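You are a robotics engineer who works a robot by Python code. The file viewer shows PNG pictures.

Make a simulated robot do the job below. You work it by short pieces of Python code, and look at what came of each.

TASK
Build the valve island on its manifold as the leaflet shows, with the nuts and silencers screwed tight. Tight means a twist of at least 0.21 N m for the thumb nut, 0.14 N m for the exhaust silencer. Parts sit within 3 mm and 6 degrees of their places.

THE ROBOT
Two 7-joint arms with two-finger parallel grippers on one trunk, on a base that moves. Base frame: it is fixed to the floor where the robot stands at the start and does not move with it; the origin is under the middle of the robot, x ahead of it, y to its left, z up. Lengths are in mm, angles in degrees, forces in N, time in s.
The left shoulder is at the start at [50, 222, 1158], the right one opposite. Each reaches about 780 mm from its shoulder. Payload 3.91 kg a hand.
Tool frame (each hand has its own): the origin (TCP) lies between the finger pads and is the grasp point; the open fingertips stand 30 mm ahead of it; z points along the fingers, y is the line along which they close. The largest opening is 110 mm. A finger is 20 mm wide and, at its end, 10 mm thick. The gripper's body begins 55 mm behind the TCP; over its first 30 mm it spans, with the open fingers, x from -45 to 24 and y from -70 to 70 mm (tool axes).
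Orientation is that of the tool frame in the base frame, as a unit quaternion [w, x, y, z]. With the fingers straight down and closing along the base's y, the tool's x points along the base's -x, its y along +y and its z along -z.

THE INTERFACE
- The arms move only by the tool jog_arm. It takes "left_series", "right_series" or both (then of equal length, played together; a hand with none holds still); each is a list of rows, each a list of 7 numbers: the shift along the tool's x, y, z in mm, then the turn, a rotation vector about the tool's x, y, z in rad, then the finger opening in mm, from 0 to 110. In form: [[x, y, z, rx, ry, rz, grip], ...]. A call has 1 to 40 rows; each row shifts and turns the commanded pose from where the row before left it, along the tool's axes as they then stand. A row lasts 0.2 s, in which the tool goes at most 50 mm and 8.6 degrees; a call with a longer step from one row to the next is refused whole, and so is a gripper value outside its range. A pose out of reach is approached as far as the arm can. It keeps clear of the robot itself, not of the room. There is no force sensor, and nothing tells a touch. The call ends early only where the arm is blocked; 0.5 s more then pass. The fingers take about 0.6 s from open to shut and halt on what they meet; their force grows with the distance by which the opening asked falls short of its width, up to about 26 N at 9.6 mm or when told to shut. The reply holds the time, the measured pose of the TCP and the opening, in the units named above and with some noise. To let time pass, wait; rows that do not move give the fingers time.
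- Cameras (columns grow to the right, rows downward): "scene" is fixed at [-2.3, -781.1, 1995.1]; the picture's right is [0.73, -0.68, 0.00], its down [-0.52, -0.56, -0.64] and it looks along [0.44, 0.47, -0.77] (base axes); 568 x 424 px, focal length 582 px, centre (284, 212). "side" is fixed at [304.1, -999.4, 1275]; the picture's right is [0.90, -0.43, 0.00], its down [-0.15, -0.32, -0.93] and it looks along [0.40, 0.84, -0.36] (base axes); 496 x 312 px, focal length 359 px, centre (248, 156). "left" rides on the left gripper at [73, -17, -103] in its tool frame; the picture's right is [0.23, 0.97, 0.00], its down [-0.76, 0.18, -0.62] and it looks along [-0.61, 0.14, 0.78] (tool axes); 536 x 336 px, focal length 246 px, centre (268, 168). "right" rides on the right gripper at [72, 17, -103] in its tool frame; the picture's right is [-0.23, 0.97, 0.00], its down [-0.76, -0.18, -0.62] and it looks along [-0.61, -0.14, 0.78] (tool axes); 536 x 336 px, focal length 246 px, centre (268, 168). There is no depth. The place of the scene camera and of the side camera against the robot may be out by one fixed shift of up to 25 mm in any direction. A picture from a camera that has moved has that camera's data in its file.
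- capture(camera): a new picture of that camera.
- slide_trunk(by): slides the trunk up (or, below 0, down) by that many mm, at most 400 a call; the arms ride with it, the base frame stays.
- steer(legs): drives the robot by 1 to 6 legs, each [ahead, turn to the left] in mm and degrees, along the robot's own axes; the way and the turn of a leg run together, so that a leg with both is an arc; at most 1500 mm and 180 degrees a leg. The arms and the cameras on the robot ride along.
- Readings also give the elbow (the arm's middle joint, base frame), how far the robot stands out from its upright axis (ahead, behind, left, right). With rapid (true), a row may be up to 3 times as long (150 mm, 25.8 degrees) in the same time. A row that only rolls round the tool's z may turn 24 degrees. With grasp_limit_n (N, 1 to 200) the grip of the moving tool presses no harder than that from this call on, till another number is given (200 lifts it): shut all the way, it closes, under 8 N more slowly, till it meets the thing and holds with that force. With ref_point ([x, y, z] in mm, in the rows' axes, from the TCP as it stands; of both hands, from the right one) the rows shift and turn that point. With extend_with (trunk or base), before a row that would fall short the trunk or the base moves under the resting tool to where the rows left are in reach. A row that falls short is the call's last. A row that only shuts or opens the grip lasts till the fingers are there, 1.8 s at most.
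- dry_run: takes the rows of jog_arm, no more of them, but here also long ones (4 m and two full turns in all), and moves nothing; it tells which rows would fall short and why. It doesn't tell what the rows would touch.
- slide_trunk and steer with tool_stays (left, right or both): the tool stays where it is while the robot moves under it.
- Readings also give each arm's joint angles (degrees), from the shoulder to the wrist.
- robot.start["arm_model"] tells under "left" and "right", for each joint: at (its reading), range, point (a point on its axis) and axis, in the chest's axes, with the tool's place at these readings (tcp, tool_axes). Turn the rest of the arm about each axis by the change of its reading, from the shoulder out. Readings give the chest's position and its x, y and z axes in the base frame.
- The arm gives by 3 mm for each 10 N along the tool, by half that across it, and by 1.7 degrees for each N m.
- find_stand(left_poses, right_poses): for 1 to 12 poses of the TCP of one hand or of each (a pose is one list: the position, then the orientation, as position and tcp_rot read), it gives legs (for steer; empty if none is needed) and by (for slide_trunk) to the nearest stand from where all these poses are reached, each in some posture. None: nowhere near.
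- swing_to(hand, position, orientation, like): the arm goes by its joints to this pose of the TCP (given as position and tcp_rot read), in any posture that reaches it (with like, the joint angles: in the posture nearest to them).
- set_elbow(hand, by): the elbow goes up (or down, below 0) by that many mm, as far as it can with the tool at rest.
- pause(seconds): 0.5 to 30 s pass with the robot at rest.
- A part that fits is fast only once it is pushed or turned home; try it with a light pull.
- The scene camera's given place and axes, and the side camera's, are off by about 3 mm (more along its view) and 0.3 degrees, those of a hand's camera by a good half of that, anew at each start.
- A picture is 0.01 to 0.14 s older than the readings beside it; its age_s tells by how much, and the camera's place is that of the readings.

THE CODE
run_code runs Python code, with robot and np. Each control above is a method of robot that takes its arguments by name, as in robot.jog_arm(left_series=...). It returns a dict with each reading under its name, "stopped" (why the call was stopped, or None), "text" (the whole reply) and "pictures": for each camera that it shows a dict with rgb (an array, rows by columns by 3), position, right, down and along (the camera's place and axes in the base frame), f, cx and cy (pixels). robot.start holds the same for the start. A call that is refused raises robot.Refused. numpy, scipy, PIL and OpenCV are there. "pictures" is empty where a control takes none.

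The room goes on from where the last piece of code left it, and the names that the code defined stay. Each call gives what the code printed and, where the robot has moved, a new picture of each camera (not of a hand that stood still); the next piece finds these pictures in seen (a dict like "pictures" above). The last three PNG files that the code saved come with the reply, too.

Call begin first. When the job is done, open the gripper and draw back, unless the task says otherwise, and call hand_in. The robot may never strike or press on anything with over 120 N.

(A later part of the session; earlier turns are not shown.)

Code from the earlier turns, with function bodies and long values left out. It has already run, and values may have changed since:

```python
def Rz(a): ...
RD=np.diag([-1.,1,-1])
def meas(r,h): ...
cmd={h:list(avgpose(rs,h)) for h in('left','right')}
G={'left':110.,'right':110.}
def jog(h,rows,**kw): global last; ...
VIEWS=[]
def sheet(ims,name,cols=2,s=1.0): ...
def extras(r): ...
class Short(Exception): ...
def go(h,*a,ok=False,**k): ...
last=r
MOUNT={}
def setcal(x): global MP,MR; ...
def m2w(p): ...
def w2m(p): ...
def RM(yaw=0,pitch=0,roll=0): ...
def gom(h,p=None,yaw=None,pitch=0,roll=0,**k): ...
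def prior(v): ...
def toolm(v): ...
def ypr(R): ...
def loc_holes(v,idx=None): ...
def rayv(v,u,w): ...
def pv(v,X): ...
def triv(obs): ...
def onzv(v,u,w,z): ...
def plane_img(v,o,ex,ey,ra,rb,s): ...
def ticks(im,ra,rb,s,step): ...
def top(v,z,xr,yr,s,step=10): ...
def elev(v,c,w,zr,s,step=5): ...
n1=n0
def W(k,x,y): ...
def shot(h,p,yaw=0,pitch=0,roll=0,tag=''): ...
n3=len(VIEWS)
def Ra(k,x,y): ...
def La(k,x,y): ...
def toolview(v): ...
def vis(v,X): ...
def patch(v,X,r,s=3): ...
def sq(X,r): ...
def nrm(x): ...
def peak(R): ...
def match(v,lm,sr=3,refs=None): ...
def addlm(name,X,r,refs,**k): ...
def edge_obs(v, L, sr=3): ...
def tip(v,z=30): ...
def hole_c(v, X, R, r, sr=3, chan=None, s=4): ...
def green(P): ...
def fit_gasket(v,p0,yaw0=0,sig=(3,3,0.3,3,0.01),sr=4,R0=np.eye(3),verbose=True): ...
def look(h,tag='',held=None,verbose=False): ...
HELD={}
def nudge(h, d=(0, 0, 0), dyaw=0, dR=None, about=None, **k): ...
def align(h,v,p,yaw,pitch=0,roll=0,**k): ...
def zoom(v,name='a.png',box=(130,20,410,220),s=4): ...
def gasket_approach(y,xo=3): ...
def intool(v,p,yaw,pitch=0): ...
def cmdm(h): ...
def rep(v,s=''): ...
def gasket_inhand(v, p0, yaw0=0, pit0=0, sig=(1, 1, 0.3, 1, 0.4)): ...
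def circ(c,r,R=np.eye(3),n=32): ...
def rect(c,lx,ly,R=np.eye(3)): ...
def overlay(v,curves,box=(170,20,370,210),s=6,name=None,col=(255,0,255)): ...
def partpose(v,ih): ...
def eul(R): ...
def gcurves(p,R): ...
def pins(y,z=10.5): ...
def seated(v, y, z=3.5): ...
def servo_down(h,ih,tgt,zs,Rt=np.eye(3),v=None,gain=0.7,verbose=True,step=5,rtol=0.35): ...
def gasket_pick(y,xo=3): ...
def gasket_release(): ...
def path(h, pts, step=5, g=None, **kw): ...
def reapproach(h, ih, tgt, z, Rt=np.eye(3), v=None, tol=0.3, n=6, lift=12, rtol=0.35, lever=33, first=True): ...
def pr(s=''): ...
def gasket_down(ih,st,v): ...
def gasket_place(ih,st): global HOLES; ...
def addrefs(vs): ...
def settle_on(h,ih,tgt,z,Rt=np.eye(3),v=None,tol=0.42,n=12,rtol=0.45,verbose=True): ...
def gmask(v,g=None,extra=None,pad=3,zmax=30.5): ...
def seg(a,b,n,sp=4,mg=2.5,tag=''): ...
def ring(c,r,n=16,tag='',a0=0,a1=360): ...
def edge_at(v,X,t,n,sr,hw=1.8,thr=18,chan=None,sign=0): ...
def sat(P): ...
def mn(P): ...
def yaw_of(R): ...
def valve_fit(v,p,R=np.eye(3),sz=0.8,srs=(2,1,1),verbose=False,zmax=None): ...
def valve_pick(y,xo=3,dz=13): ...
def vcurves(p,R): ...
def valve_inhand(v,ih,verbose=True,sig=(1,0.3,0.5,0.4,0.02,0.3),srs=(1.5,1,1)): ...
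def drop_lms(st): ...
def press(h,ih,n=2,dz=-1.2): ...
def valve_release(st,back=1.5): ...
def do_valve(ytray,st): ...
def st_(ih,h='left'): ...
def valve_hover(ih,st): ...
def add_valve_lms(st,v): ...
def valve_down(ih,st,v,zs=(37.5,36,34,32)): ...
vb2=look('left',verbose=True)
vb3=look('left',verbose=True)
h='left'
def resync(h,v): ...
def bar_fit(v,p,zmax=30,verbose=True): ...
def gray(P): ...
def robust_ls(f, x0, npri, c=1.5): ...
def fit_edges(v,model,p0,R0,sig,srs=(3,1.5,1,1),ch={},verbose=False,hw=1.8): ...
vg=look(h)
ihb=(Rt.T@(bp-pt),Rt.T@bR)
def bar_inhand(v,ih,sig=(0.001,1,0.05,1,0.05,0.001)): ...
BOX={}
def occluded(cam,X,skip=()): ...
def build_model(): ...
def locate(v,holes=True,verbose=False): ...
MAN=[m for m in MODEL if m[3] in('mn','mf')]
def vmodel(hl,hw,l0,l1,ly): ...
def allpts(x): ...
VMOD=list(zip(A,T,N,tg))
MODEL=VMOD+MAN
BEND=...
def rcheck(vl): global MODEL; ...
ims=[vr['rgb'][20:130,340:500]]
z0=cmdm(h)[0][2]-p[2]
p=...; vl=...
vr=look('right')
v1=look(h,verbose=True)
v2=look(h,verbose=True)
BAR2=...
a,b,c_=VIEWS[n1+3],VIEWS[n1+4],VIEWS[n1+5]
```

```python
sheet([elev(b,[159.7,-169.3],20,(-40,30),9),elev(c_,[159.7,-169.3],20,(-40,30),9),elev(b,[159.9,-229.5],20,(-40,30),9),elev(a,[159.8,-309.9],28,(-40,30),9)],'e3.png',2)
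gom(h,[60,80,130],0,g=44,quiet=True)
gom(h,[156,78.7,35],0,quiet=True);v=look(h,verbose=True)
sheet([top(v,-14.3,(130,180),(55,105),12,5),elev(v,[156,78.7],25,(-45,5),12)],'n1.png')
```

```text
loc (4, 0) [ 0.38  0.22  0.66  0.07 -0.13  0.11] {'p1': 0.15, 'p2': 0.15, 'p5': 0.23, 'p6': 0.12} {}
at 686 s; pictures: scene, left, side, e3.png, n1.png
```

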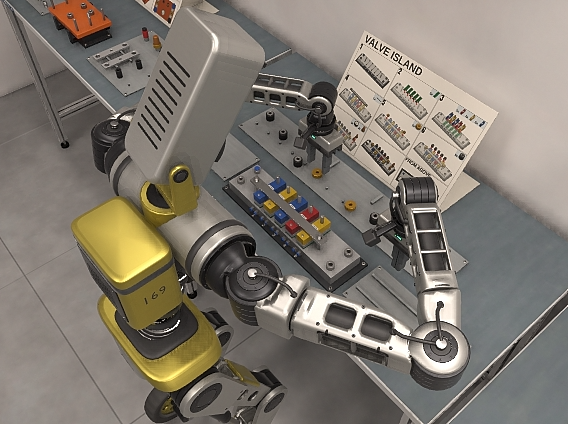

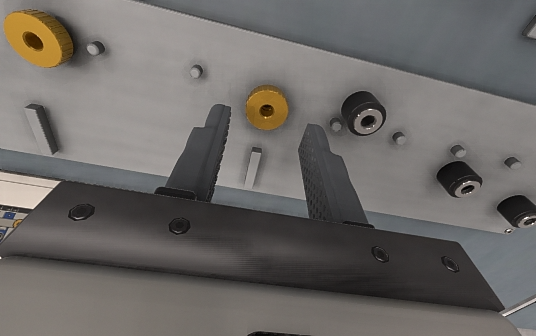

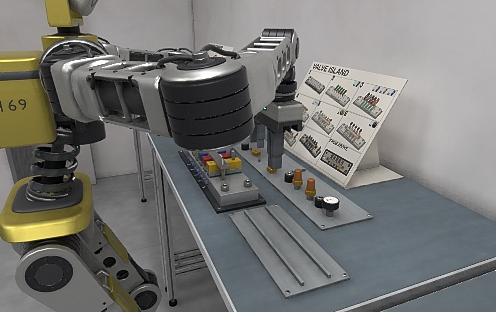

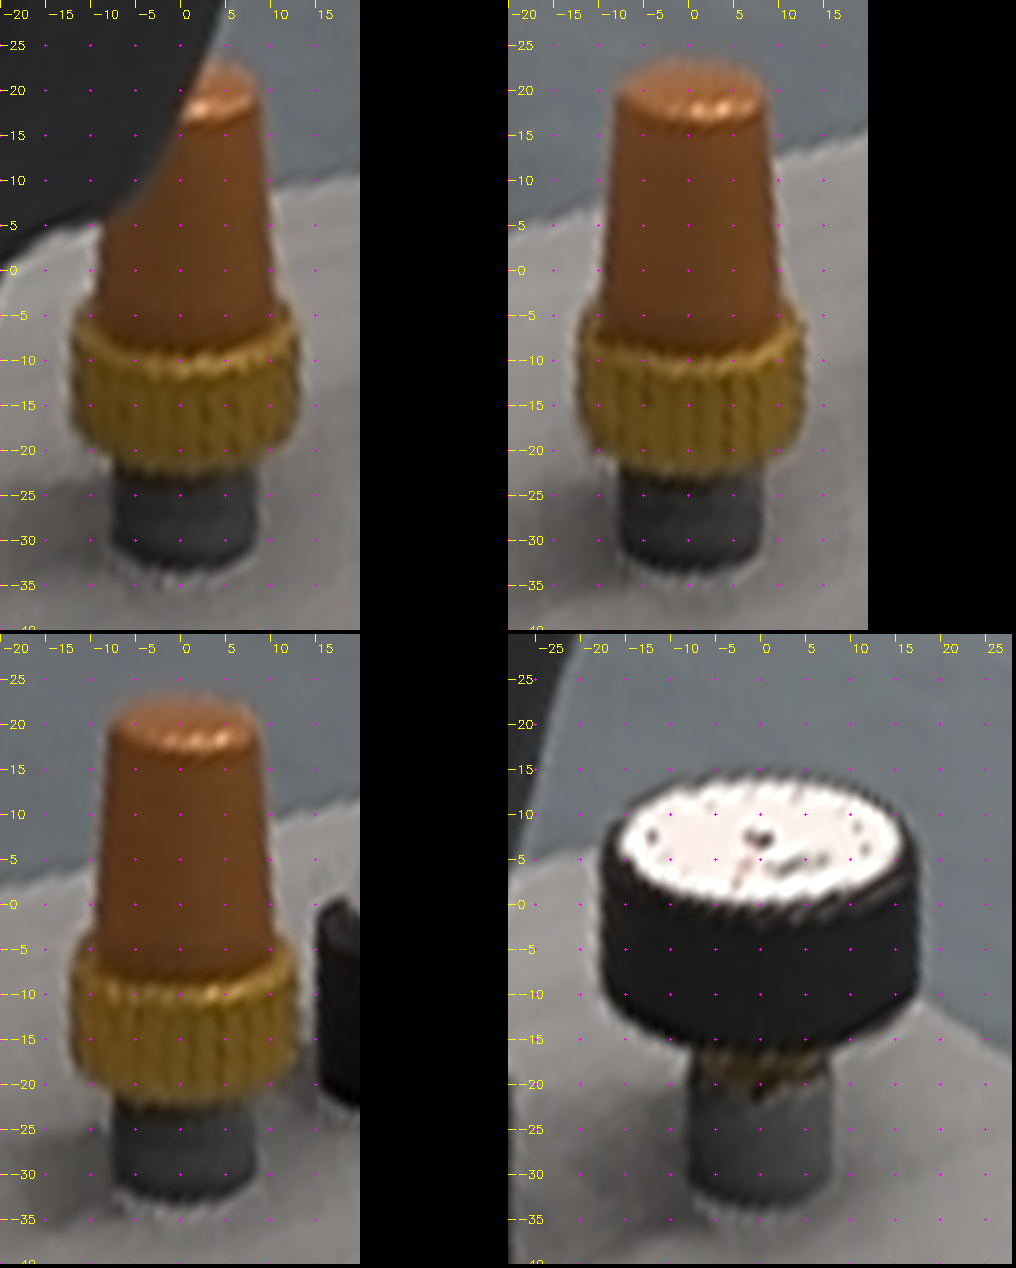

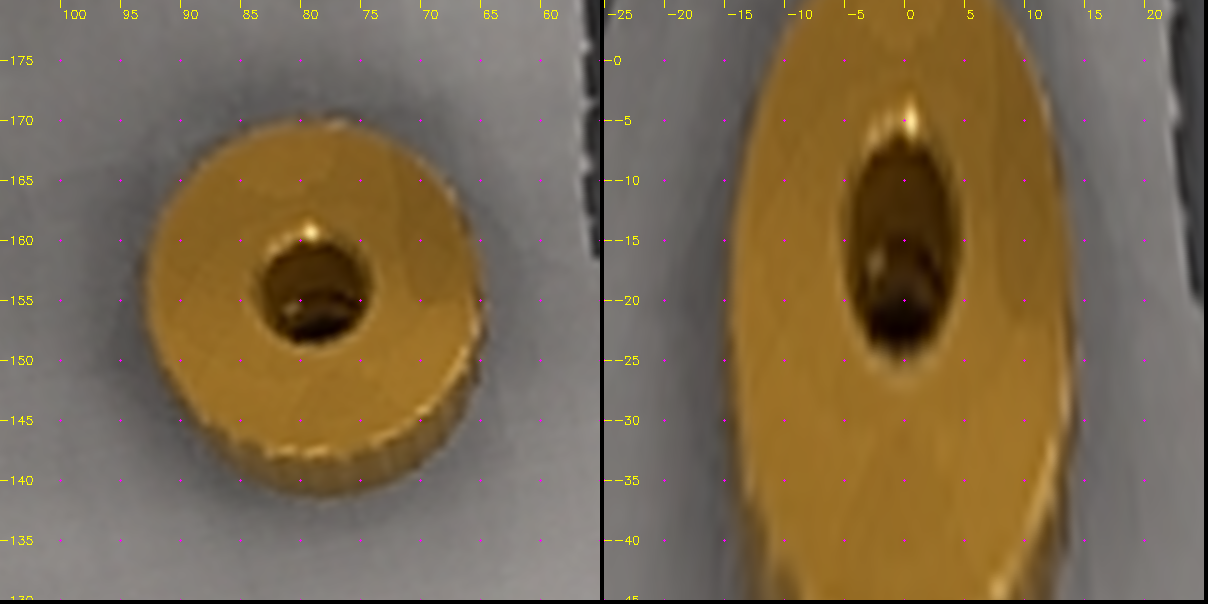

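```python
def yel(P):return P[...,0]-P[...,2]
def arcs(v,p,r,dz,tag,side,n=12,half=75):
    # side: 'far' or 'near' arc as the camera sees it, or 'all'
    d=np.array(p)[:2]-v['mp'][:2];a=np.degrees(np.arctan2(d[1],d[0]))
    if side=='all':return ring([0,0,dz],r,2*n,tag)
    if side=='near':a+=180
    return ring([0,0,dz],r,n,tag,a-half+half/n,a+half+half/n)
def in_part_frame(v):
    # view whose frame has the tool's place but z up (tool axes turned by RD)
    w=dict(v);t,Rm=MOUNT[v['hand']];w['mp']=RD.T@t;w['mR']=RD.T@Rm;return w
def nut_fit(v,p,sz=0.3,srs=(2.5,1.2,1),verbose=True,zmax=30):
    v['mask']=gmask(v,pad=1,zmax=zmax)
    M=arcs(v,p,13.85,-0.3,'far','far',14,85)+arcs(v,p,13.4,0,'near','near',10,60)+arcs(v,p,4.55,-0.3,'hole','near',8,80)
    ch={'far':dict(chan=yel,sign=-1),'near':dict(chan=gray,sign=-1,thr=10),'hole':dict(chan=gray,sign=1)}
    p,R,n=fit_edges(v,M,p,np.eye(3),(3,3,sz,1e-3,1e-3,1e-3),srs=srs,ch=ch,hw=0.8,verbose=verbose);return p
nut_fit(v,[156,79,-14.3])
for w in (VIEWS[n3+5],VIEWS[n3+6],vb2,vb3,vg):
    for pp in([156,79,-14.3],[144.3,-56,-14.3]):
        try:nut_fit(w,pp,sz=0.01)
        except Exception as e:pass
```

```text
fit [155.75  78.91 -13.82] [ 0.  0. -0.] 32 rms 0.65 {'far': (14, 0.12), 'hole': (8, 0.03), 'near': (10, 0.7)}
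fit [155.54  78.89 -14.3 ] [ 0.  0. -0.] 32 rms 0.41 {'far': (14, 0.14), 'hole': (8, -0.15), 'near': (10, 0.58)}
fit [144.53 -55.68 -14.3 ] [ 0. -0. -0.] 32 rms 0.29 {'far': (14, 0.08), 'hole': (8, -0.16), 'near': (10, 0.31)}
fit [156.27  78.92 -14.3 ] [ 0.  0. -0.] 32 rms 0.38 {'far': (14, 0.08), 'hole': (8, -0.09), 'near': (10, 0.39)}
fit [145.48 -55.56 -14.3 ] [ 0. -0.  0.] 17 rms 0.18 {'far': (8, -0.02), 'hole': (4, -0.01), 'near': (5, 0.08)}
fit [156.    78.47 -14.3 ] [-0.  0. -0.] 30 rms 0.57 {'far': (14, 0.02), 'hole': (8, -0.12), 'near': (8, 0.84)}
fit [144.88 -56.21 -14.3 ] [-0.  0. -0.] 25 rms 0.22 {'far': (14, 0.07), 'hole': (8, 0.14), 'near': (3, -0.06)}
fit [155.27  79.04 -14.3 ] [-0. -0. -0.] 31 rms 0.24 {'far': (14, 0.09), 'hole': (8, 0.17), 'near': (9, 0.04)}
fit [144.25 -55.69 -14.3 ] [0. 0. 0.] 32 rms 0.47 {'far': (14, 0.13), 'hole': (8, 0.01), 'near': (10, 0.29)}
at 686 s; pictures: none, as the robot has not moved
```

```python
def nut_fit(v,p,sz=0.2,srs=(2.5,1.2,1),verbose=True,zmax=30,setmask=True):
    if setmask:v['mask']=gmask(v,pad=1,zmax=zmax)
    M=arcs(v,p,13.95,-0.3,'far','far',14,85)+arcs(v,p,4.55,-0.3,'hole','near',8,80)+arcs(v,p,13.95,-11.6,'bot','near',8,60)
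    ch={'far':dict(chan=yel,sign=-1),'bot':dict(chan=yel,sign=-1,thr=10),'hole':dict(chan=gray,sign=1)}
    p,R,n=fit_edges(v,M,p,np.eye(3),(3,3,sz,1e-3,1e-3,1e-3),srs=srs,ch=ch,hw=0.8,verbose=verbose);return p
def round_pick(h,fit,p0,dz,gopen,wr,yaw=0,force=200,hover=22,tolx=0.35):
    # dz: tool z of the part's reference (top) when gripped
    p0=np.array(p0,float)
    gom(h,p0+[0,0,30+hover],yaw,g=gopen,quiet=True,step=20)
    v=look(h);resync(h,v);p=fit(v,p0,verbose=False)
    zs=[dz+10,dz] if hover>12 else [dz]
    for k,zz in enumerate(zs+[dz]*5):
        pt,Rt=toolm(v);d=p+[0,0,zz]-pt
        if k>=len(zs) and abs((Rt.T@d)[0])<tolx+0.05*(k-len(zs)) and abs((Rt.T@d)[1])<0.7 and abs(d[2])<1:break
        if k>=len(zs):
            P,Rc=cmd[h];P=P+MR@(d*0.6);path(h,[(P+[0,0,5],Rc),(P+[0,0,5],Rc),(P,Rc)],step=8)
        else:nudge(h,d,step=6)
        v=look(h);p=fit(v,[p[0],p[1],p0[2]],verbose=False,zmax=min(30,zz+12))
        pt,Rt=toolm(v);print(' in tool',Rt.T@(p-pt),v['nlm'])
    go(h,g=0,grasp_limit_n=force,quiet=True);v=look(h);p=fit(v,[p[0],p[1],p0[2]],zmax=dz+12)
    pt,Rt=toolm(v);q=Rt.T@(p-pt);print('gripped',v['g'],q,pt)
    assert wr[0]<v['g']<wr[1]
    return v,q
def inhand(v,fit,q,**k):
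    w=in_part_frame(v);w['mask']=gmask(v,pad=1,zmax=min(30,q[2]+12));return RD@fit(w,RD.T@q,setmask=False,**k)
nut_fit(v,[156,79,-14.3],sz=1)
v,q=round_pick('left',nut_fit,[156,78.8,-14.3],20,42,(24,30))
nudge(h,[0,0,20],step=5);v2=look(h);q2=inhand(v2,nut_fit,q);print(q2)
sheet([v['rgb'][60:200,190:340],v2['rgb'][60:200,190:340]],'n2.png',2,5)
```

```text
fit [156.93  79.17 -15.76] [ 0.  0. -0.] 30 rms 0.28 {'bot': (8, -0.17), 'far': (14, -0.0), 'hole': (8, 0.34)}
 in tool [-1.    0.36 28.54] (3, 0)
 in tool [ 0.14  0.45 20.08] (3, 0)
fit [156.33  78.37 -14.48] [ 0. -0. -0.] 23 rms 0.51 {'bot': (7, -0.53), 'far': (8, -0.08), 'hole': (8, 0.08)}
gripped 26.6 [ 0.1  -0.12 20.07] [156.46  78.48   5.59]
fit [  0.1   -0.12 -20.28] [ 0. -0. -0.] 23 rms 0.46 {'bot': (7, -0.4), 'far': (8, -0.12), 'hole': (8, 0.13)}
[-0.1  -0.12 20.28]
at 693 s; pictures: scene, left, side, n2.png
```

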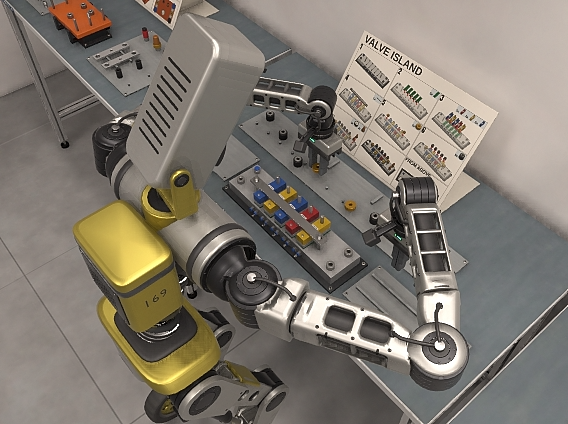

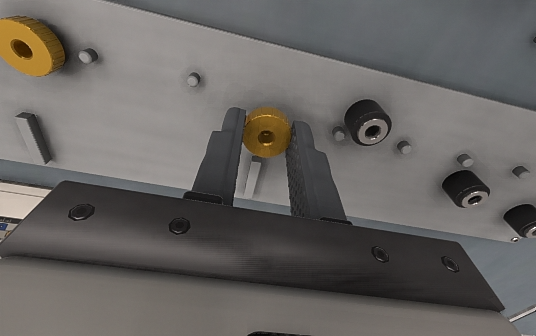

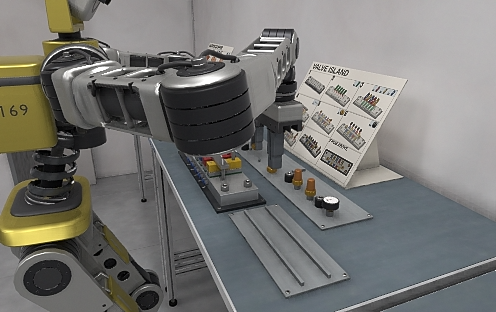

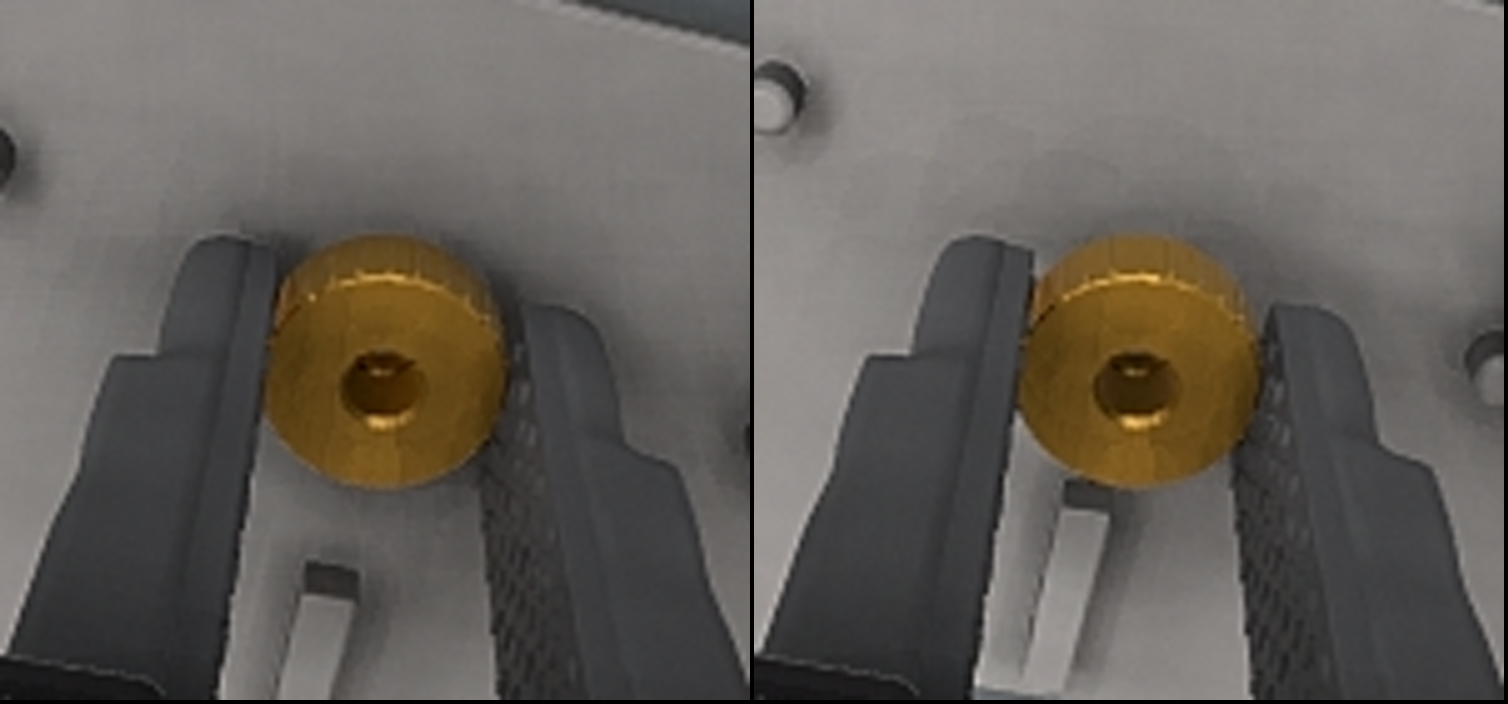

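```python
ihn=(np.array([0.0,-0.1,20.15]),RD.copy())
HELD[h]=[((-14.5,14.5),(-14.5,14.5),(19.5,37))]
MODEL=VMOD+MAN
gom(h,[156,78.7,115],0,quiet=True)
gom(h,[-14.1,113.9,115],0,quiet=True)
gom(h,[-14.1,113.9,98],0,quiet=True,step=8)
v=look(h,verbose=True)
v=settle_on(h,ihn,[-14.1,113.9],73,v=v,tol=0.35)
p,R=partpose(v,ihn);z0=cmdm(h)[0][2]-p[2]
for z in(70,68.5,67,65.5,64,62.5,61):
    nudge(h,[0,0,z-(cmdm(h)[0][2]-z0)],step=2);v=look(h);p,R=partpose(v,ihn);q=inhand(v,nut_fit,ihn[0],verbose=False,sz=0.5);print(z,p,eul(R),v['nlm'],v['g'],q)
    if p[2]-z>1.6:break
zoom(v,'n3.png',(170,30,400,210),5)
```

```text
loc (5, 130) [-0.08  0.46  1.22 -0.01 -0.11  0.14] {'s_mnl': 0.07, 's_vnr': 0.08, 's_pnl': 0.15, 'portG': 0.03, 'fit0': 0.08} {'far': (7, 0.02), 'l': (39, -0.04), 'lf': (13, 0.03), 'mn': (24, -0.02), 'near': (13, 0.01), 'r': (34, 0.01)}
 appr 0 err [-0.67 -0.76  3.43] [ 0.17 -0.11  0.05] (5, 130)
 appr 1 err [ 0.01 -0.06  0.54] [ 0.16 -0.11  0.06] (5, 124)
70 [-13.89 113.64  70.03] [ 0.17 -0.1   0.08] (5, 128) 26.6 [-0.61 -0.05 21.07]
68.5 [-13.79 113.59  68.24] [ 0.16 -0.11  0.06] (5, 127) 26.6 [-0.68 -0.03 21.15]
67 [-13.78 113.61  67.03] [ 0.16 -0.12  0.1 ] (5, 127) 26.6 [-0.68 -0.03 21.18]
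65.5 [-14.14 114.02  65.19] [ 0.16 -0.11  0.09] (4, 125) 26.6 [-0.56 -0.07 21.11]
64 [-14.12 114.04  64.04] [ 0.13 -0.13  0.11] (4, 125) 26.6 [-0.62 -0.06 21.21]
62.5 [-13.97 113.99  62.78] [ 0.14 -0.13 -0.02] (4, 124) 26.6 [-0.71  0.02 21.29]
61 [-13.95 113.99  62.77] [ 0.1  -0.07  0.01] (4, 124) 26.6 [-0.69  0.01 21.25]
at 706 s; pictures: scene, left, side, n3.png
```

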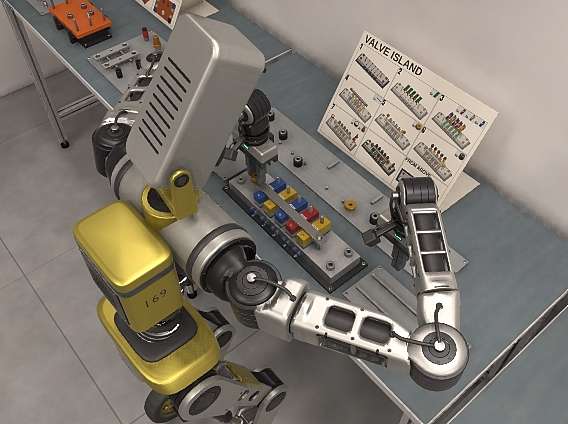

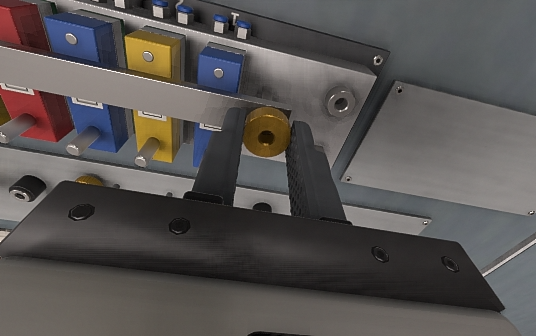

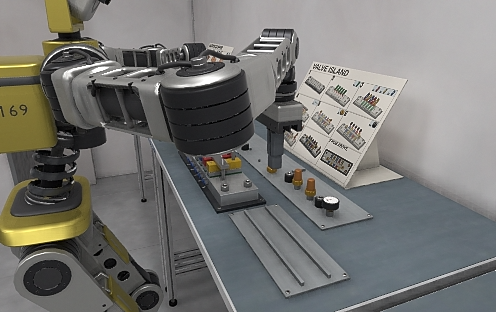

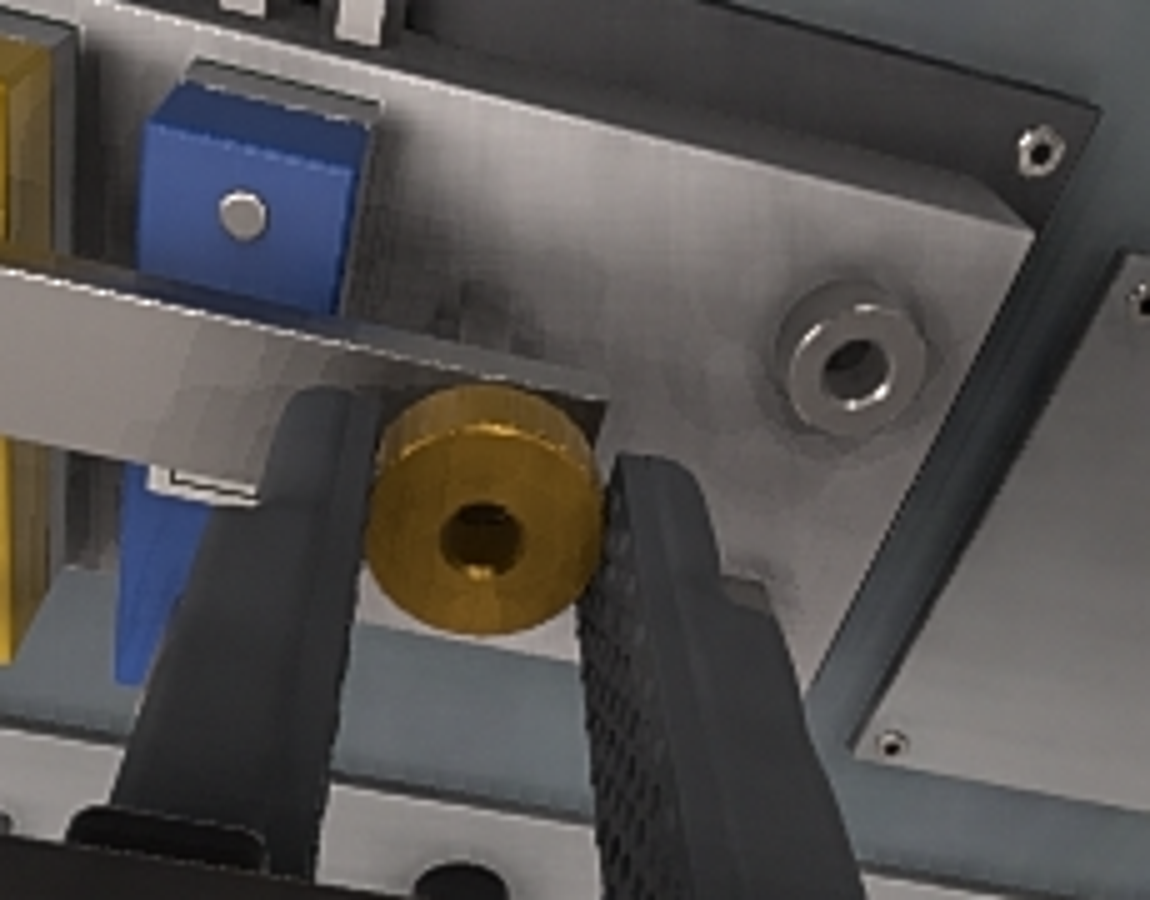

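```python
def roll(h,deg,dz=0,per=20,g=None,**kw):
    # deg>0: counter-clockwise seen from above (tool z points down)
    if g is not None:G[h]=g
    n=int(np.ceil(abs(deg)/per));rows=[[0,0,-dz/n,0,0,float(-np.radians(deg)/n),float(G[h])]]*n
    r=jog(h,rows,**kw);P,Rc=cmd[h];cmd[h]=[P+Rc@[0,0,-dz],Rc@Rz(-deg)]
    if r['stopped'] or extras(r):
        print('NOTE',r['stopped'],extras(r));cmd[h]=list(meas(r,h));raise Short('roll')
    return r
def state(h,ih,s=''):
    v=look(h);p,R=partpose(v,ih);cy=ypr(cmdm(h)[1])[0]
    print(s,'part',p,'cmd z %.2f'%(cmdm(h)[0][2]-ih[0][2]),'yaw %.2f cmd %.2f lag %.2f'%(eul(R)[0],cy,(eul(R)[0]-cy+180)%360-180),'tilt',eul(R)[1:],'g',v['g'],'q7',v['q'][6],v['nlm']);return v
state(h,ihn)
for k in range(2):
    roll(h,-27,per=7);v=state(h,ihn)
print([l for l in last['text'].split('\n') if 'allow' in l])
```

```text
part [-13.96 113.99  62.76] cmd z 61.88 yaw 0.10 cmd 0.00 lag 0.10 tilt [-0.07  0.01] g 26.6 q7 -98.5 (4, 124)
 part [-13.92 113.77  62.74] cmd z 61.88 yaw -26.91 cmd -27.00 lag 0.09 tilt [ 0.1  -0.32] g 25.8 q7 -125.6 (10, 103)
 part [-14.01 113.97  62.76] cmd z 61.88 yaw -53.76 cmd -54.00 lag 0.24 tilt [ 0.05 -0.14] g 25.8 q7 -152.6 (2, 60)
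[]
at 710 s; pictures: scene, left, side
```

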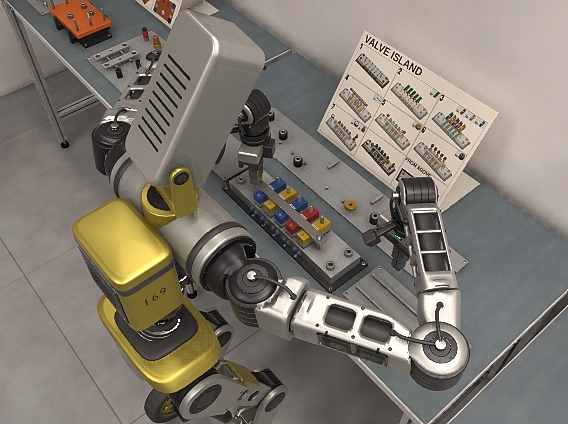

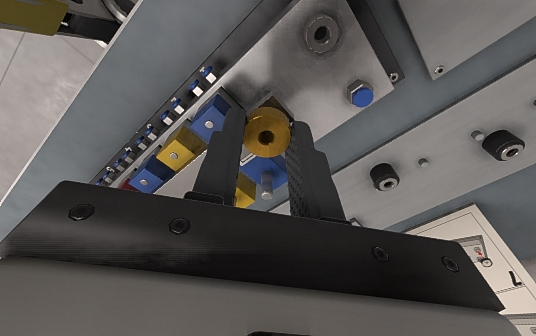

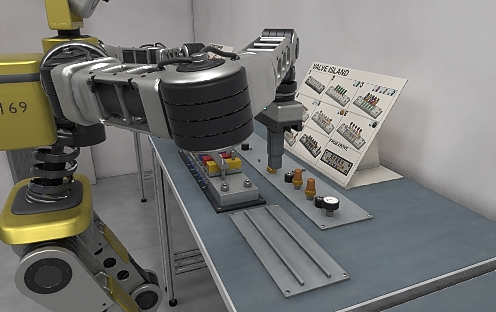

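```python
def grip(h,g,force=200):
    return go(h,g=g,grasp_limit_n=force,quiet=True)
nudge(h,[0,0,1.0]);grip(h,38)
roll(h,294)
v=look(h);p=nut_fit(v,[-14,114,62.8],sz=0.3);pt,Rt=toolm(v);print(pt,ypr(Rt),Rt.T@(p-pt),v['nlm'],v['q'])
zoom(v,'n3.png',(100,0,436,220),4)
```

```text
fit [-14.4  113.68  62.7 ] [ 0. -0.  0.] 30 rms 0.40 {'bot': (8, -0.24), 'far': (14, 0.02), 'hole': (8, 0.25)}
[-13.9  114.17  81.61] [-119.94    0.31    0.2 ] [-0.74 -0.29 18.9 ] (0, 41) [80.6, 44.4, -77.0, 127.9, -91.7, 99.1, 141.6]
at 715 s; pictures: scene, left, side, n3.png
```

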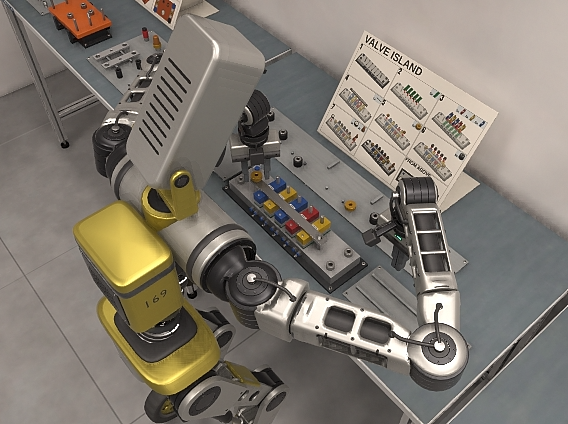

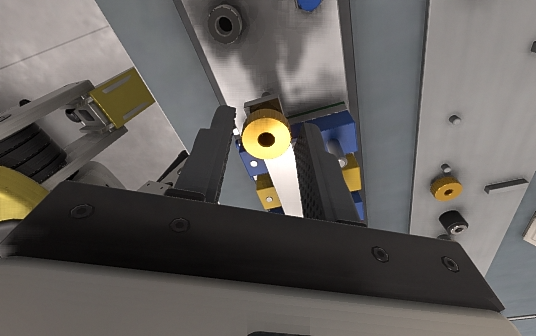

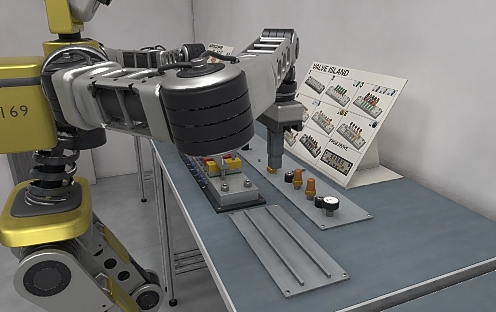

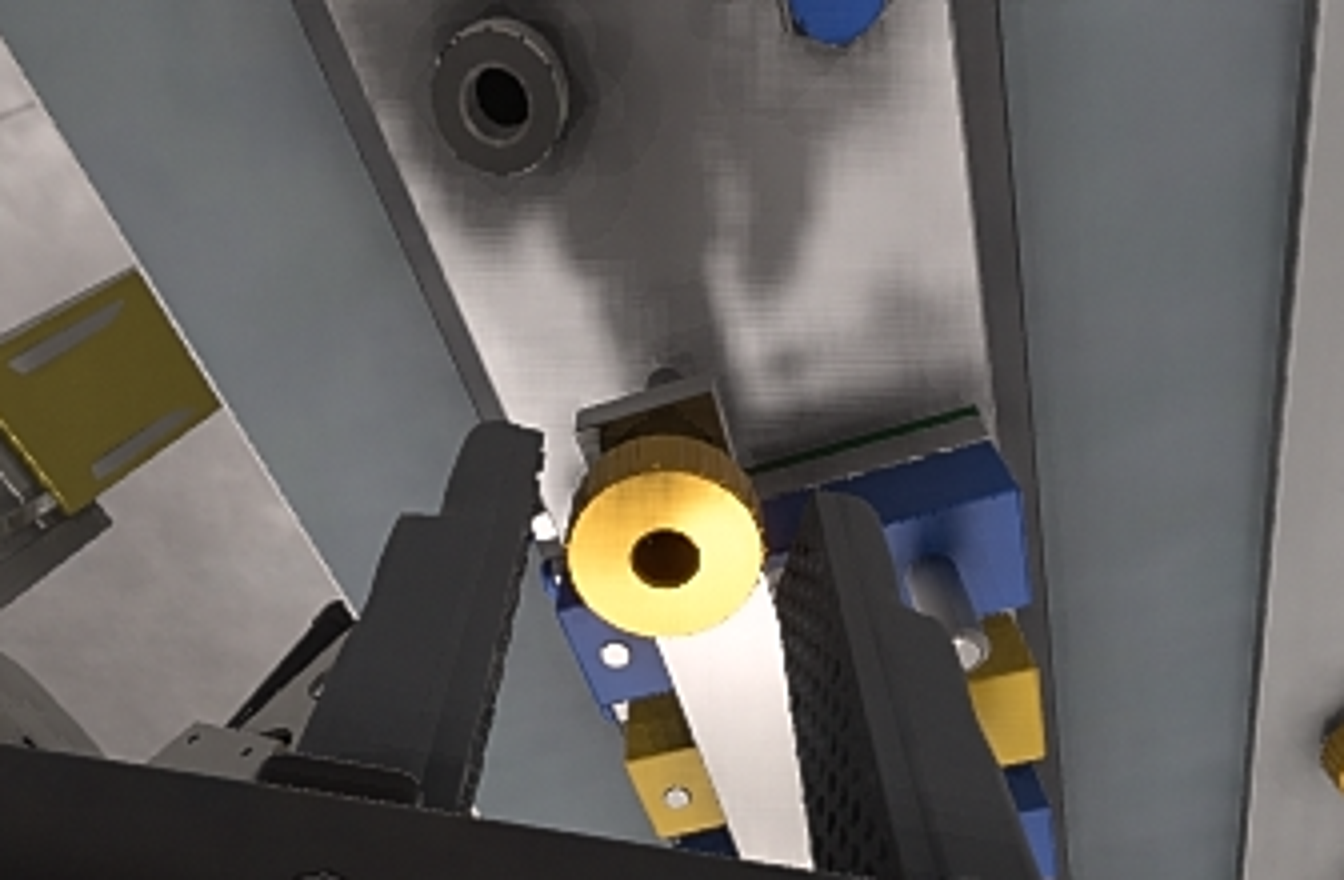

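```python
nudge(h,[0,0,0.8]);grip(h,0,14);v=look(h);pt,Rt=toolm(v);ihn=(np.array([0,-0.1,pt[2]-62.76]),RD.copy());print(ihn[0],v['g'])
nudge(h,[0,0,-1.5])
for k in range(4):
    roll(h,-60,dz=-0.2,per=12);v=state(h,ihn)
print(inhand(v,nut_fit,ihn[0],sz=0.5))
roll(h,-54,per=12);v=state(h,ihn)
```

```text
[ 0.   -0.1  20.43] 27.1
 part [-14.42 114.2   62.35] cmd z 61.70 yaw -179.87 cmd 180.00 lag 0.13 tilt [-0.27 -0.01] g 26.2 q7 81.8 (0, 156)
 part [-14.31 114.43  61.36] cmd z 61.50 yaw 119.83 cmd 120.00 lag -0.17 tilt [ 0.01 -0.19] g 26.2 q7 21.3 (1, 47)
 part [-13.87 114.36  61.33] cmd z 61.30 yaw 60.14 cmd 60.00 lag 0.14 tilt [-0.11 -0.24] g 26.2 q7 -38.4 (2, 60)
 part [-13.35 113.99  60.94] cmd z 61.10 yaw -0.10 cmd 0.00 lag -0.10 tilt [-0.24 -0.21] g 26.2 q7 -98.9 (5, 125)
fit [  0.44  -0.01 -21.28] [ 0.  0. -0.] 23 rms 0.26 {'bot': (7, -0.16), 'far': (8, -0.08), 'hole': (8, 0.09)}
[-0.44 -0.01 21.28]
 part [-13.84 113.72  61.02] cmd z 61.10 yaw -54.12 cmd -54.00 lag -0.12 tilt [ 0.01 -0.3 ] g 26.2 q7 -152.9 (2, 54)
at 726 s; pictures: scene, left, side
```

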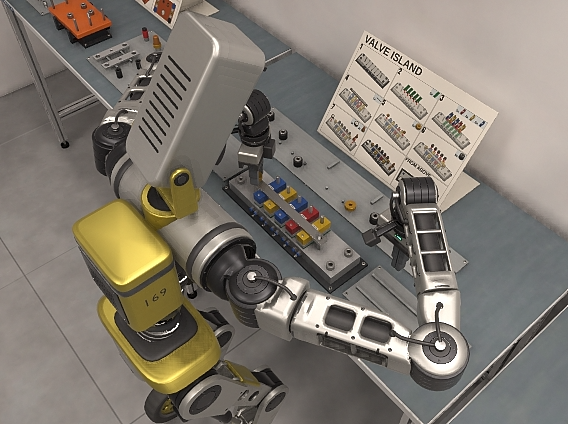

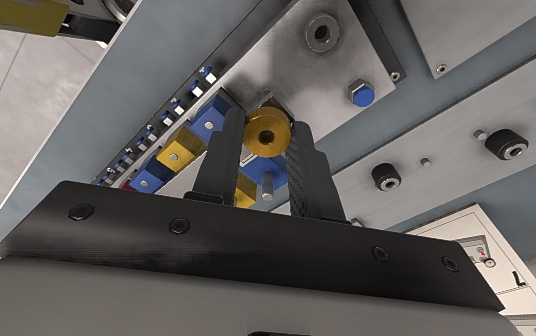

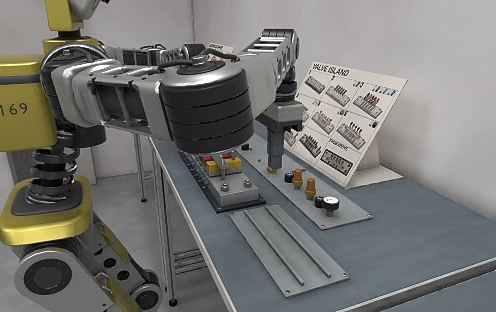

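```python
def nut_z(v,c,z):
    v['mask']=gmask(v,pad=1)
    p=np.array([c[0],c[1],z])
    M=arcs(v,p,13.95,-0.3,'far','far',14,85)+arcs(v,p,4.55,-0.3,'hole','near',8,80)+arcs(v,p,13.95,-11.3,'bot','near',8,60)
    ch={'far':dict(chan=yel,sign=-1),'bot':dict(chan=yel,sign=-1,thr=10),'hole':dict(chan=gray,sign=1)}
    p,R,n=fit_edges(v,M,p,np.eye(3),(0.02,0.3,3,1e-3,1e-3,1e-3),srs=(2,1.2,1),ch=ch,hw=0.8);return p
def rewind(h,c,z,fitz,y_lo,y_mid,y_hi,gopen,dzt=20.3):
    # open, measure the part's height at y_mid, recentre, wind back to y_hi
    grip(h,gopen)
    if y_mid!=y_lo:roll(h,y_mid-y_lo)
    v=look(h);p=fitz(v,c,z);pt,Rt=toolm(v);d=np.array([c[0],c[1],p[2]+dzt])-pt
    print('free: part',p,'tool off',-d,v['nlm'])
    nudge(h,d*[0.6,0.6,1]);roll(h,y_hi-y_mid);return p[2],v
def stroke(h,z,force,segs,dz=-0.3,push=1.0,per=12):
    grip(h,0,force);v=look(h);pt,Rt=toolm(v);ih=(np.array([0,-0.1,pt[2]-z]),RD.copy())
    nudge(h,[0,0,-push])
    for a in segs:
        roll(h,-a,dz=dz*a/60,per=per);v=state(h,ih)
    return v,ih
CL=[-14.1,113.9]
z,v=rewind(h,CL,61,nut_z,-54,0,240,38)
v,ihn=stroke(h,z,10,[60,60,60,60,54])
z,v=rewind(h,CL,z-1.5,nut_z,-54,0,240,38)
```

```text
free: part [-14.09 113.79  61.61] tool off [-0.65  0.19 -1.  ] (4, 115)
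 part [-13.48 114.16  61.13] cmd z 60.52 yaw 179.98 cmd -180.00 lag -0.02 tilt [0.03 0.13] g 26.3 q7 81.1 (1, 158)
 part [-14.07 113.62  60.45] cmd z 60.22 yaw 119.82 cmd 120.00 lag -0.18 tilt [-0.1   0.05] g 26.3 q7 21.0 (2, 49)
 part [-14.25 113.61  60.27] cmd z 59.92 yaw 59.89 cmd 60.00 lag -0.11 tilt [-0.16  0.01] g 26.3 q7 -38.9 (2, 60)
 part [-14.23 114.    59.96] cmd z 59.62 yaw -0.16 cmd 0.00 lag -0.16 tilt [-0.18 -0.11] g 26.3 q7 -98.9 (4, 124)
 part [-14.23 114.34  60.02] cmd z 59.35 yaw -54.12 cmd -54.00 lag -0.12 tilt [-0.06 -0.16] g 26.3 q7 -153.0 (2, 54)
free: part [-14.09 113.81  60.59] tool off [ 0.23  0.15 -2.21] (4, 113)
at 748 s; pictures: scene, left, side
```

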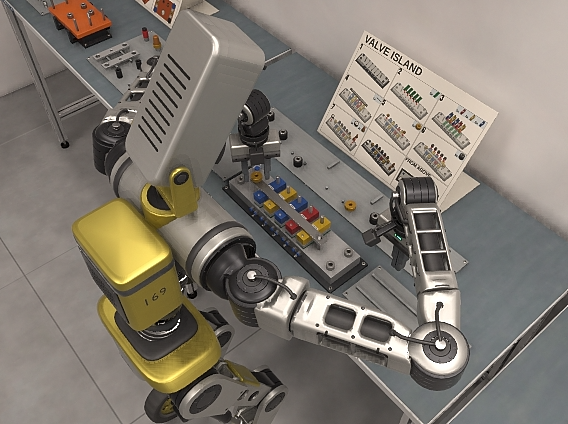

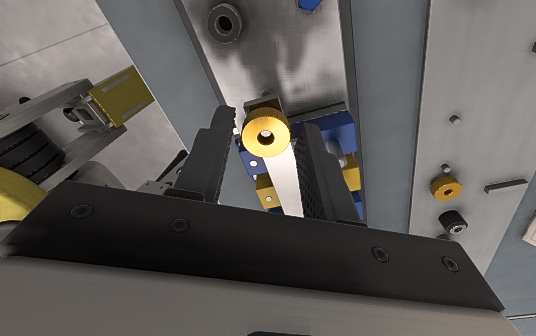

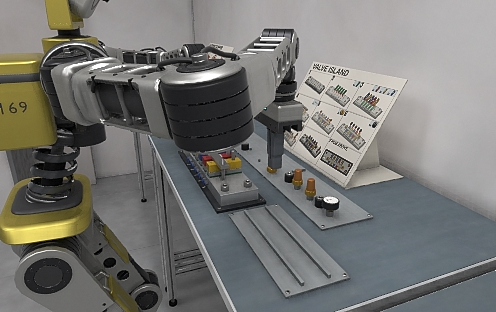

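```python
for k in range(2):
    v,ihn=stroke(h,z,10,[60,60,60,60,54],dz=-0.2,push=0.6)
    z,v=rewind(h,CL,z-1.1,nut_z,-54,0,240,38)
zoom(v,'n3.png',(170,30,400,210),4)
```

```text
part [-13.49 114.25  60.4 ] cmd z 60.72 yaw -179.85 cmd -180.00 lag 0.15 tilt [-0.08  0.17] g 26.4 q7 81.4 (0, 160)
 part [-14.06 113.74  59.39] cmd z 60.52 yaw 119.88 cmd 120.00 lag -0.12 tilt [-0.2  0. ] g 26.4 q7 21.5 (1, 48)
 part [-14.21 113.68  59.49] cmd z 60.32 yaw 60.08 cmd 60.00 lag 0.08 tilt [-0.28 -0.15] g 26.4 q7 -38.6 (2, 60)
 part [-14.16 114.01  59.13] cmd z 60.12 yaw 0.08 cmd 0.00 lag 0.08 tilt [-0.29 -0.13] g 26.4 q7 -98.8 (4, 123)
 part [-14.21 114.33  59.29] cmd z 59.94 yaw -53.63 cmd -54.00 lag 0.37 tilt [-0.21 -0.05] g 26.4 q7 -152.7 (2, 55)
free: part [-14.1  113.84  59.48] tool off [-0.17  0.13  0.58] (4, 115)
 part [-13.55 114.21  59.16] cmd z 58.74 yaw 179.83 cmd -180.00 lag -0.17 tilt [-0.04 -0.09] g 26.4 q7 81.0 (0, 153)
 part [-13.99 113.66  58.56] cmd z 58.54 yaw 120.02 cmd 120.00 lag 0.02 tilt [-0.01 -0.15] g 26.4 q7 21.3 (2, 49)
 part [-14.16 113.72  58.22] cmd z 58.34 yaw 60.26 cmd 60.00 lag 0.26 tilt [ 0.01 -0.06] g 26.4 q7 -38.5 (2, 60)
 part [-14.13 113.93  58.07] cmd z 58.14 yaw 0.08 cmd 0.00 lag 0.08 tilt [ 0.05 -0.03] g 26.4 q7 -98.6 (4, 121)
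 part [-14.15 114.4   58.27] cmd z 57.96 yaw -54.00 cmd -54.00 lag -0.00 tilt [-0.14  0.06] g 26.4 q7 -152.8 (1, 57)
free: part [-14.1  113.88  58.49] tool off [-0.4   0.65  0.39] (4, 113)
at 781 s; pictures: scene, side, n3.png
```

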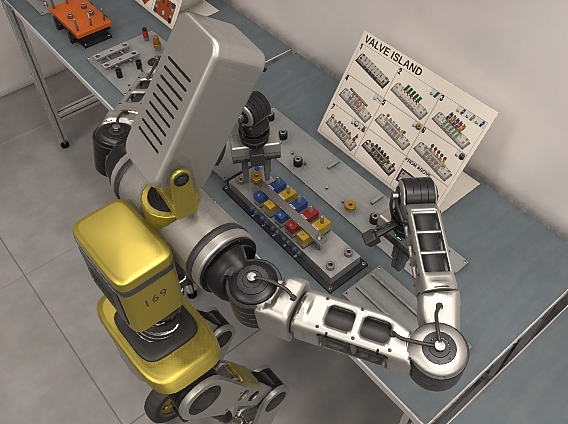

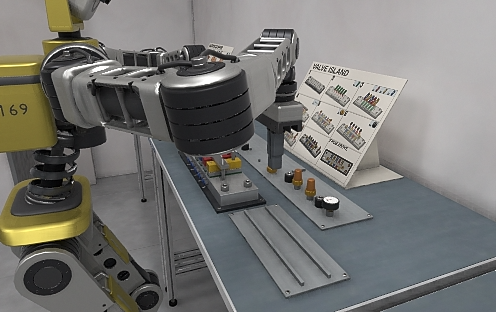

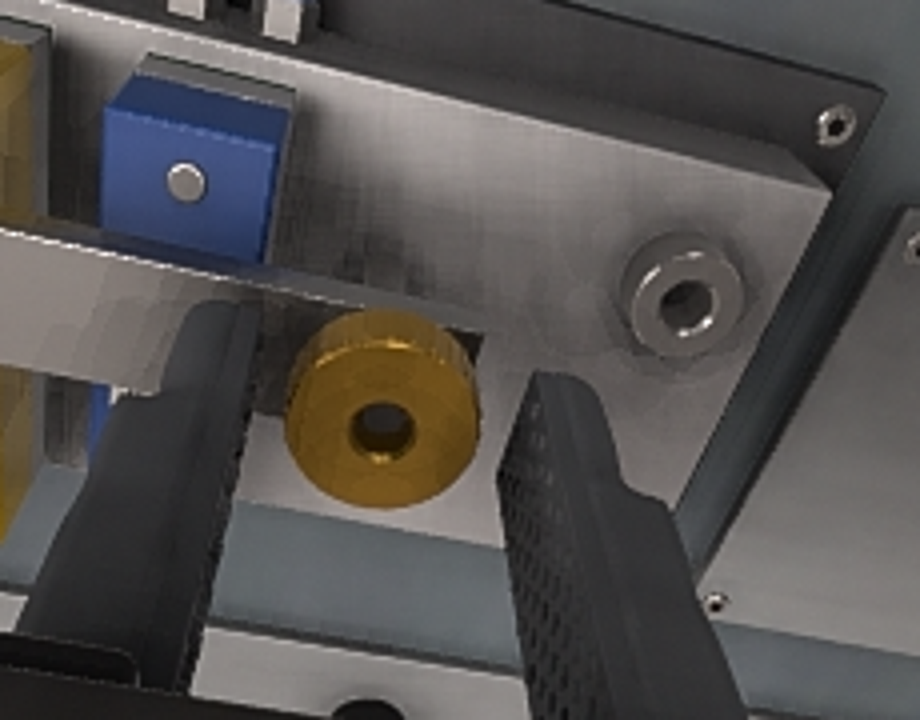

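```python
HELD['left']=None
nudge('left',[0,0,45]);roll('left',-240);gom('left',[20,300,135],0,quiet=True)
BOX['nutL']=([-28,100,42],[0,128,58.5])
h='right'
gom(h,[144.3,-56,130],0,g=42,quiet=True)
v,q=round_pick(h,nut_fit,[144.3,-55.9,-14.3],20,42,(24,30))
nudge(h,[0,0,20],step=5);v2=look(h);q2=inhand(v2,nut_fit,q);print(q2)
ihn=((q+q2)/2,RD.copy());HELD[h]=[((-14.5,14.5),(-14.5,14.5),(19.5,37))]
gom(h,[144.3,-56,115],0,quiet=True)
CR=[-14.1,-113.9]
gom(h,CR+[115],0,quiet=True);gom(h,CR+[98],0,quiet=True,step=8)
v=look(h,verbose=True)
v=settle_on(h,ihn,CR,73,v=v,tol=0.35)
p,R=partpose(v,ihn);z0=cmdm(h)[0][2]-p[2]
for z in(70,68.5,67,65,63,61.5):
    nudge(h,[0,0,z-(cmdm(h)[0][2]-z0)],step=2);v=look(h);p,R=partpose(v,ihn);q=inhand(v,nut_fit,ihn[0],verbose=False,sz=0.5);print(z,p,eul(R),v['nlm'],v['g'],q,v['q'][6])
    if p[2]-z>1.6:break
zoom(v,'n3.png',(130,30,400,210),4)
```

```text
in tool [-1.17  0.97 30.16] (1, 0)
 in tool [ 1.19  0.87 21.84] (1, 0)
 in tool [-0.33 -0.39 22.48] (1, 0)
 in tool [-0.17 -0.24 22.17] (1, 0)
 in tool [-0.1  -0.29 22.06] (1, 0)
 in tool [-0.   -0.28 21.9 ] (1, 0)
 in tool [-0.32 -0.39 22.34] (1, 0)
fit [145.2  -52.77 -14.51] [-0.  0. -0.] 22 rms 0.39 {'bot': (7, -0.37), 'far': (8, -0.1), 'hole': (7, 0.09)}
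gripped 27.3 [-0.77 -0.15 22.7 ] [144.33 -53.12   8.18]
fit [  0.85  -0.36 -22.91] [ 0.  0. -0.] 22 rms 0.37 {'bot': (7, -0.28), 'far': (8, -0.14), 'hole': (7, 0.07)}
[-0.85 -0.36 22.91]
loc (5, 139) [ 0.74 -0.12 -0.06 -0.01 -0.01  0.27] {'s_mnr': 0.22, 's_gnl': 0.04, 's_pnr': 0.2, 'portNR': 0.3, 'fit4': 0.7} {'far': (8, 0.09), 'l': (36, 0.07), 'lf': (14, 0.1), 'mn': (25, -0.01), 'near': (15, 0.05), 'r': (41, 0.05)}
 appr 0 err [-0.8  -2.72  1.83] [0.08 0.22 0.01] (5, 139)
 appr 1 err [ 0.71  0.3  -0.37] [0.08 0.23 0.05] (5, 143)
 appr 2 err [0.29 0.54 0.63] [0.08 0.2  0.04] (5, 143)
 appr 3 err [ 0.34  0.53 -0.23] [0.08 0.23 0.03] (5, 142)
 appr 4 err [ 0.43  0.47 -0.05] [ 0.07  0.24 -0.  ] (5, 141)
 appr 5 err [0.46 0.4  0.84] [0.1  0.22 0.01] (5, 142)
 appr 6 err [-0.71  0.16 -0.24] [0.11 0.22 0.05] (5, 145)
 appr 7 err [-0.1  -0.33  0.98] [0.1  0.23 0.04] (5, 144)
70 [ -14.15 -114.29   69.78] [0.08 0.23 0.  ] (4, 139) 27.3 [-1.21 -0.36 23.55] -89.7
68.5 [ -14.09 -114.29   68.53] [0.11 0.25 0.07] (4, 137) 27.3 [-1.22 -0.35 23.61] -89.7
67 [ -13.79 -114.13   66.48] [ 0.08  0.25 -0.09] (4, 135) 27.3 [-1.24 -0.32 23.65] -89.7
65 [ -13.71 -114.23   64.63] [ 0.08  0.22 -0.01] (4, 130) 27.3 [-1.1  -0.31 23.56] -89.8
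63 [ -13.64 -113.91   62.84] [0.1  0.23 0.05] (4, 132) 27.3 [-1.06 -0.27 23.53] -89.7
61.5 [ -13.38 -114.2    61.68] [ 0.09  0.33 -0.07] (4, 130) 27.5 [-1.12 -0.28 23.64] -89.7
at 824 s; pictures: scene, right, left, side, n3.png
```

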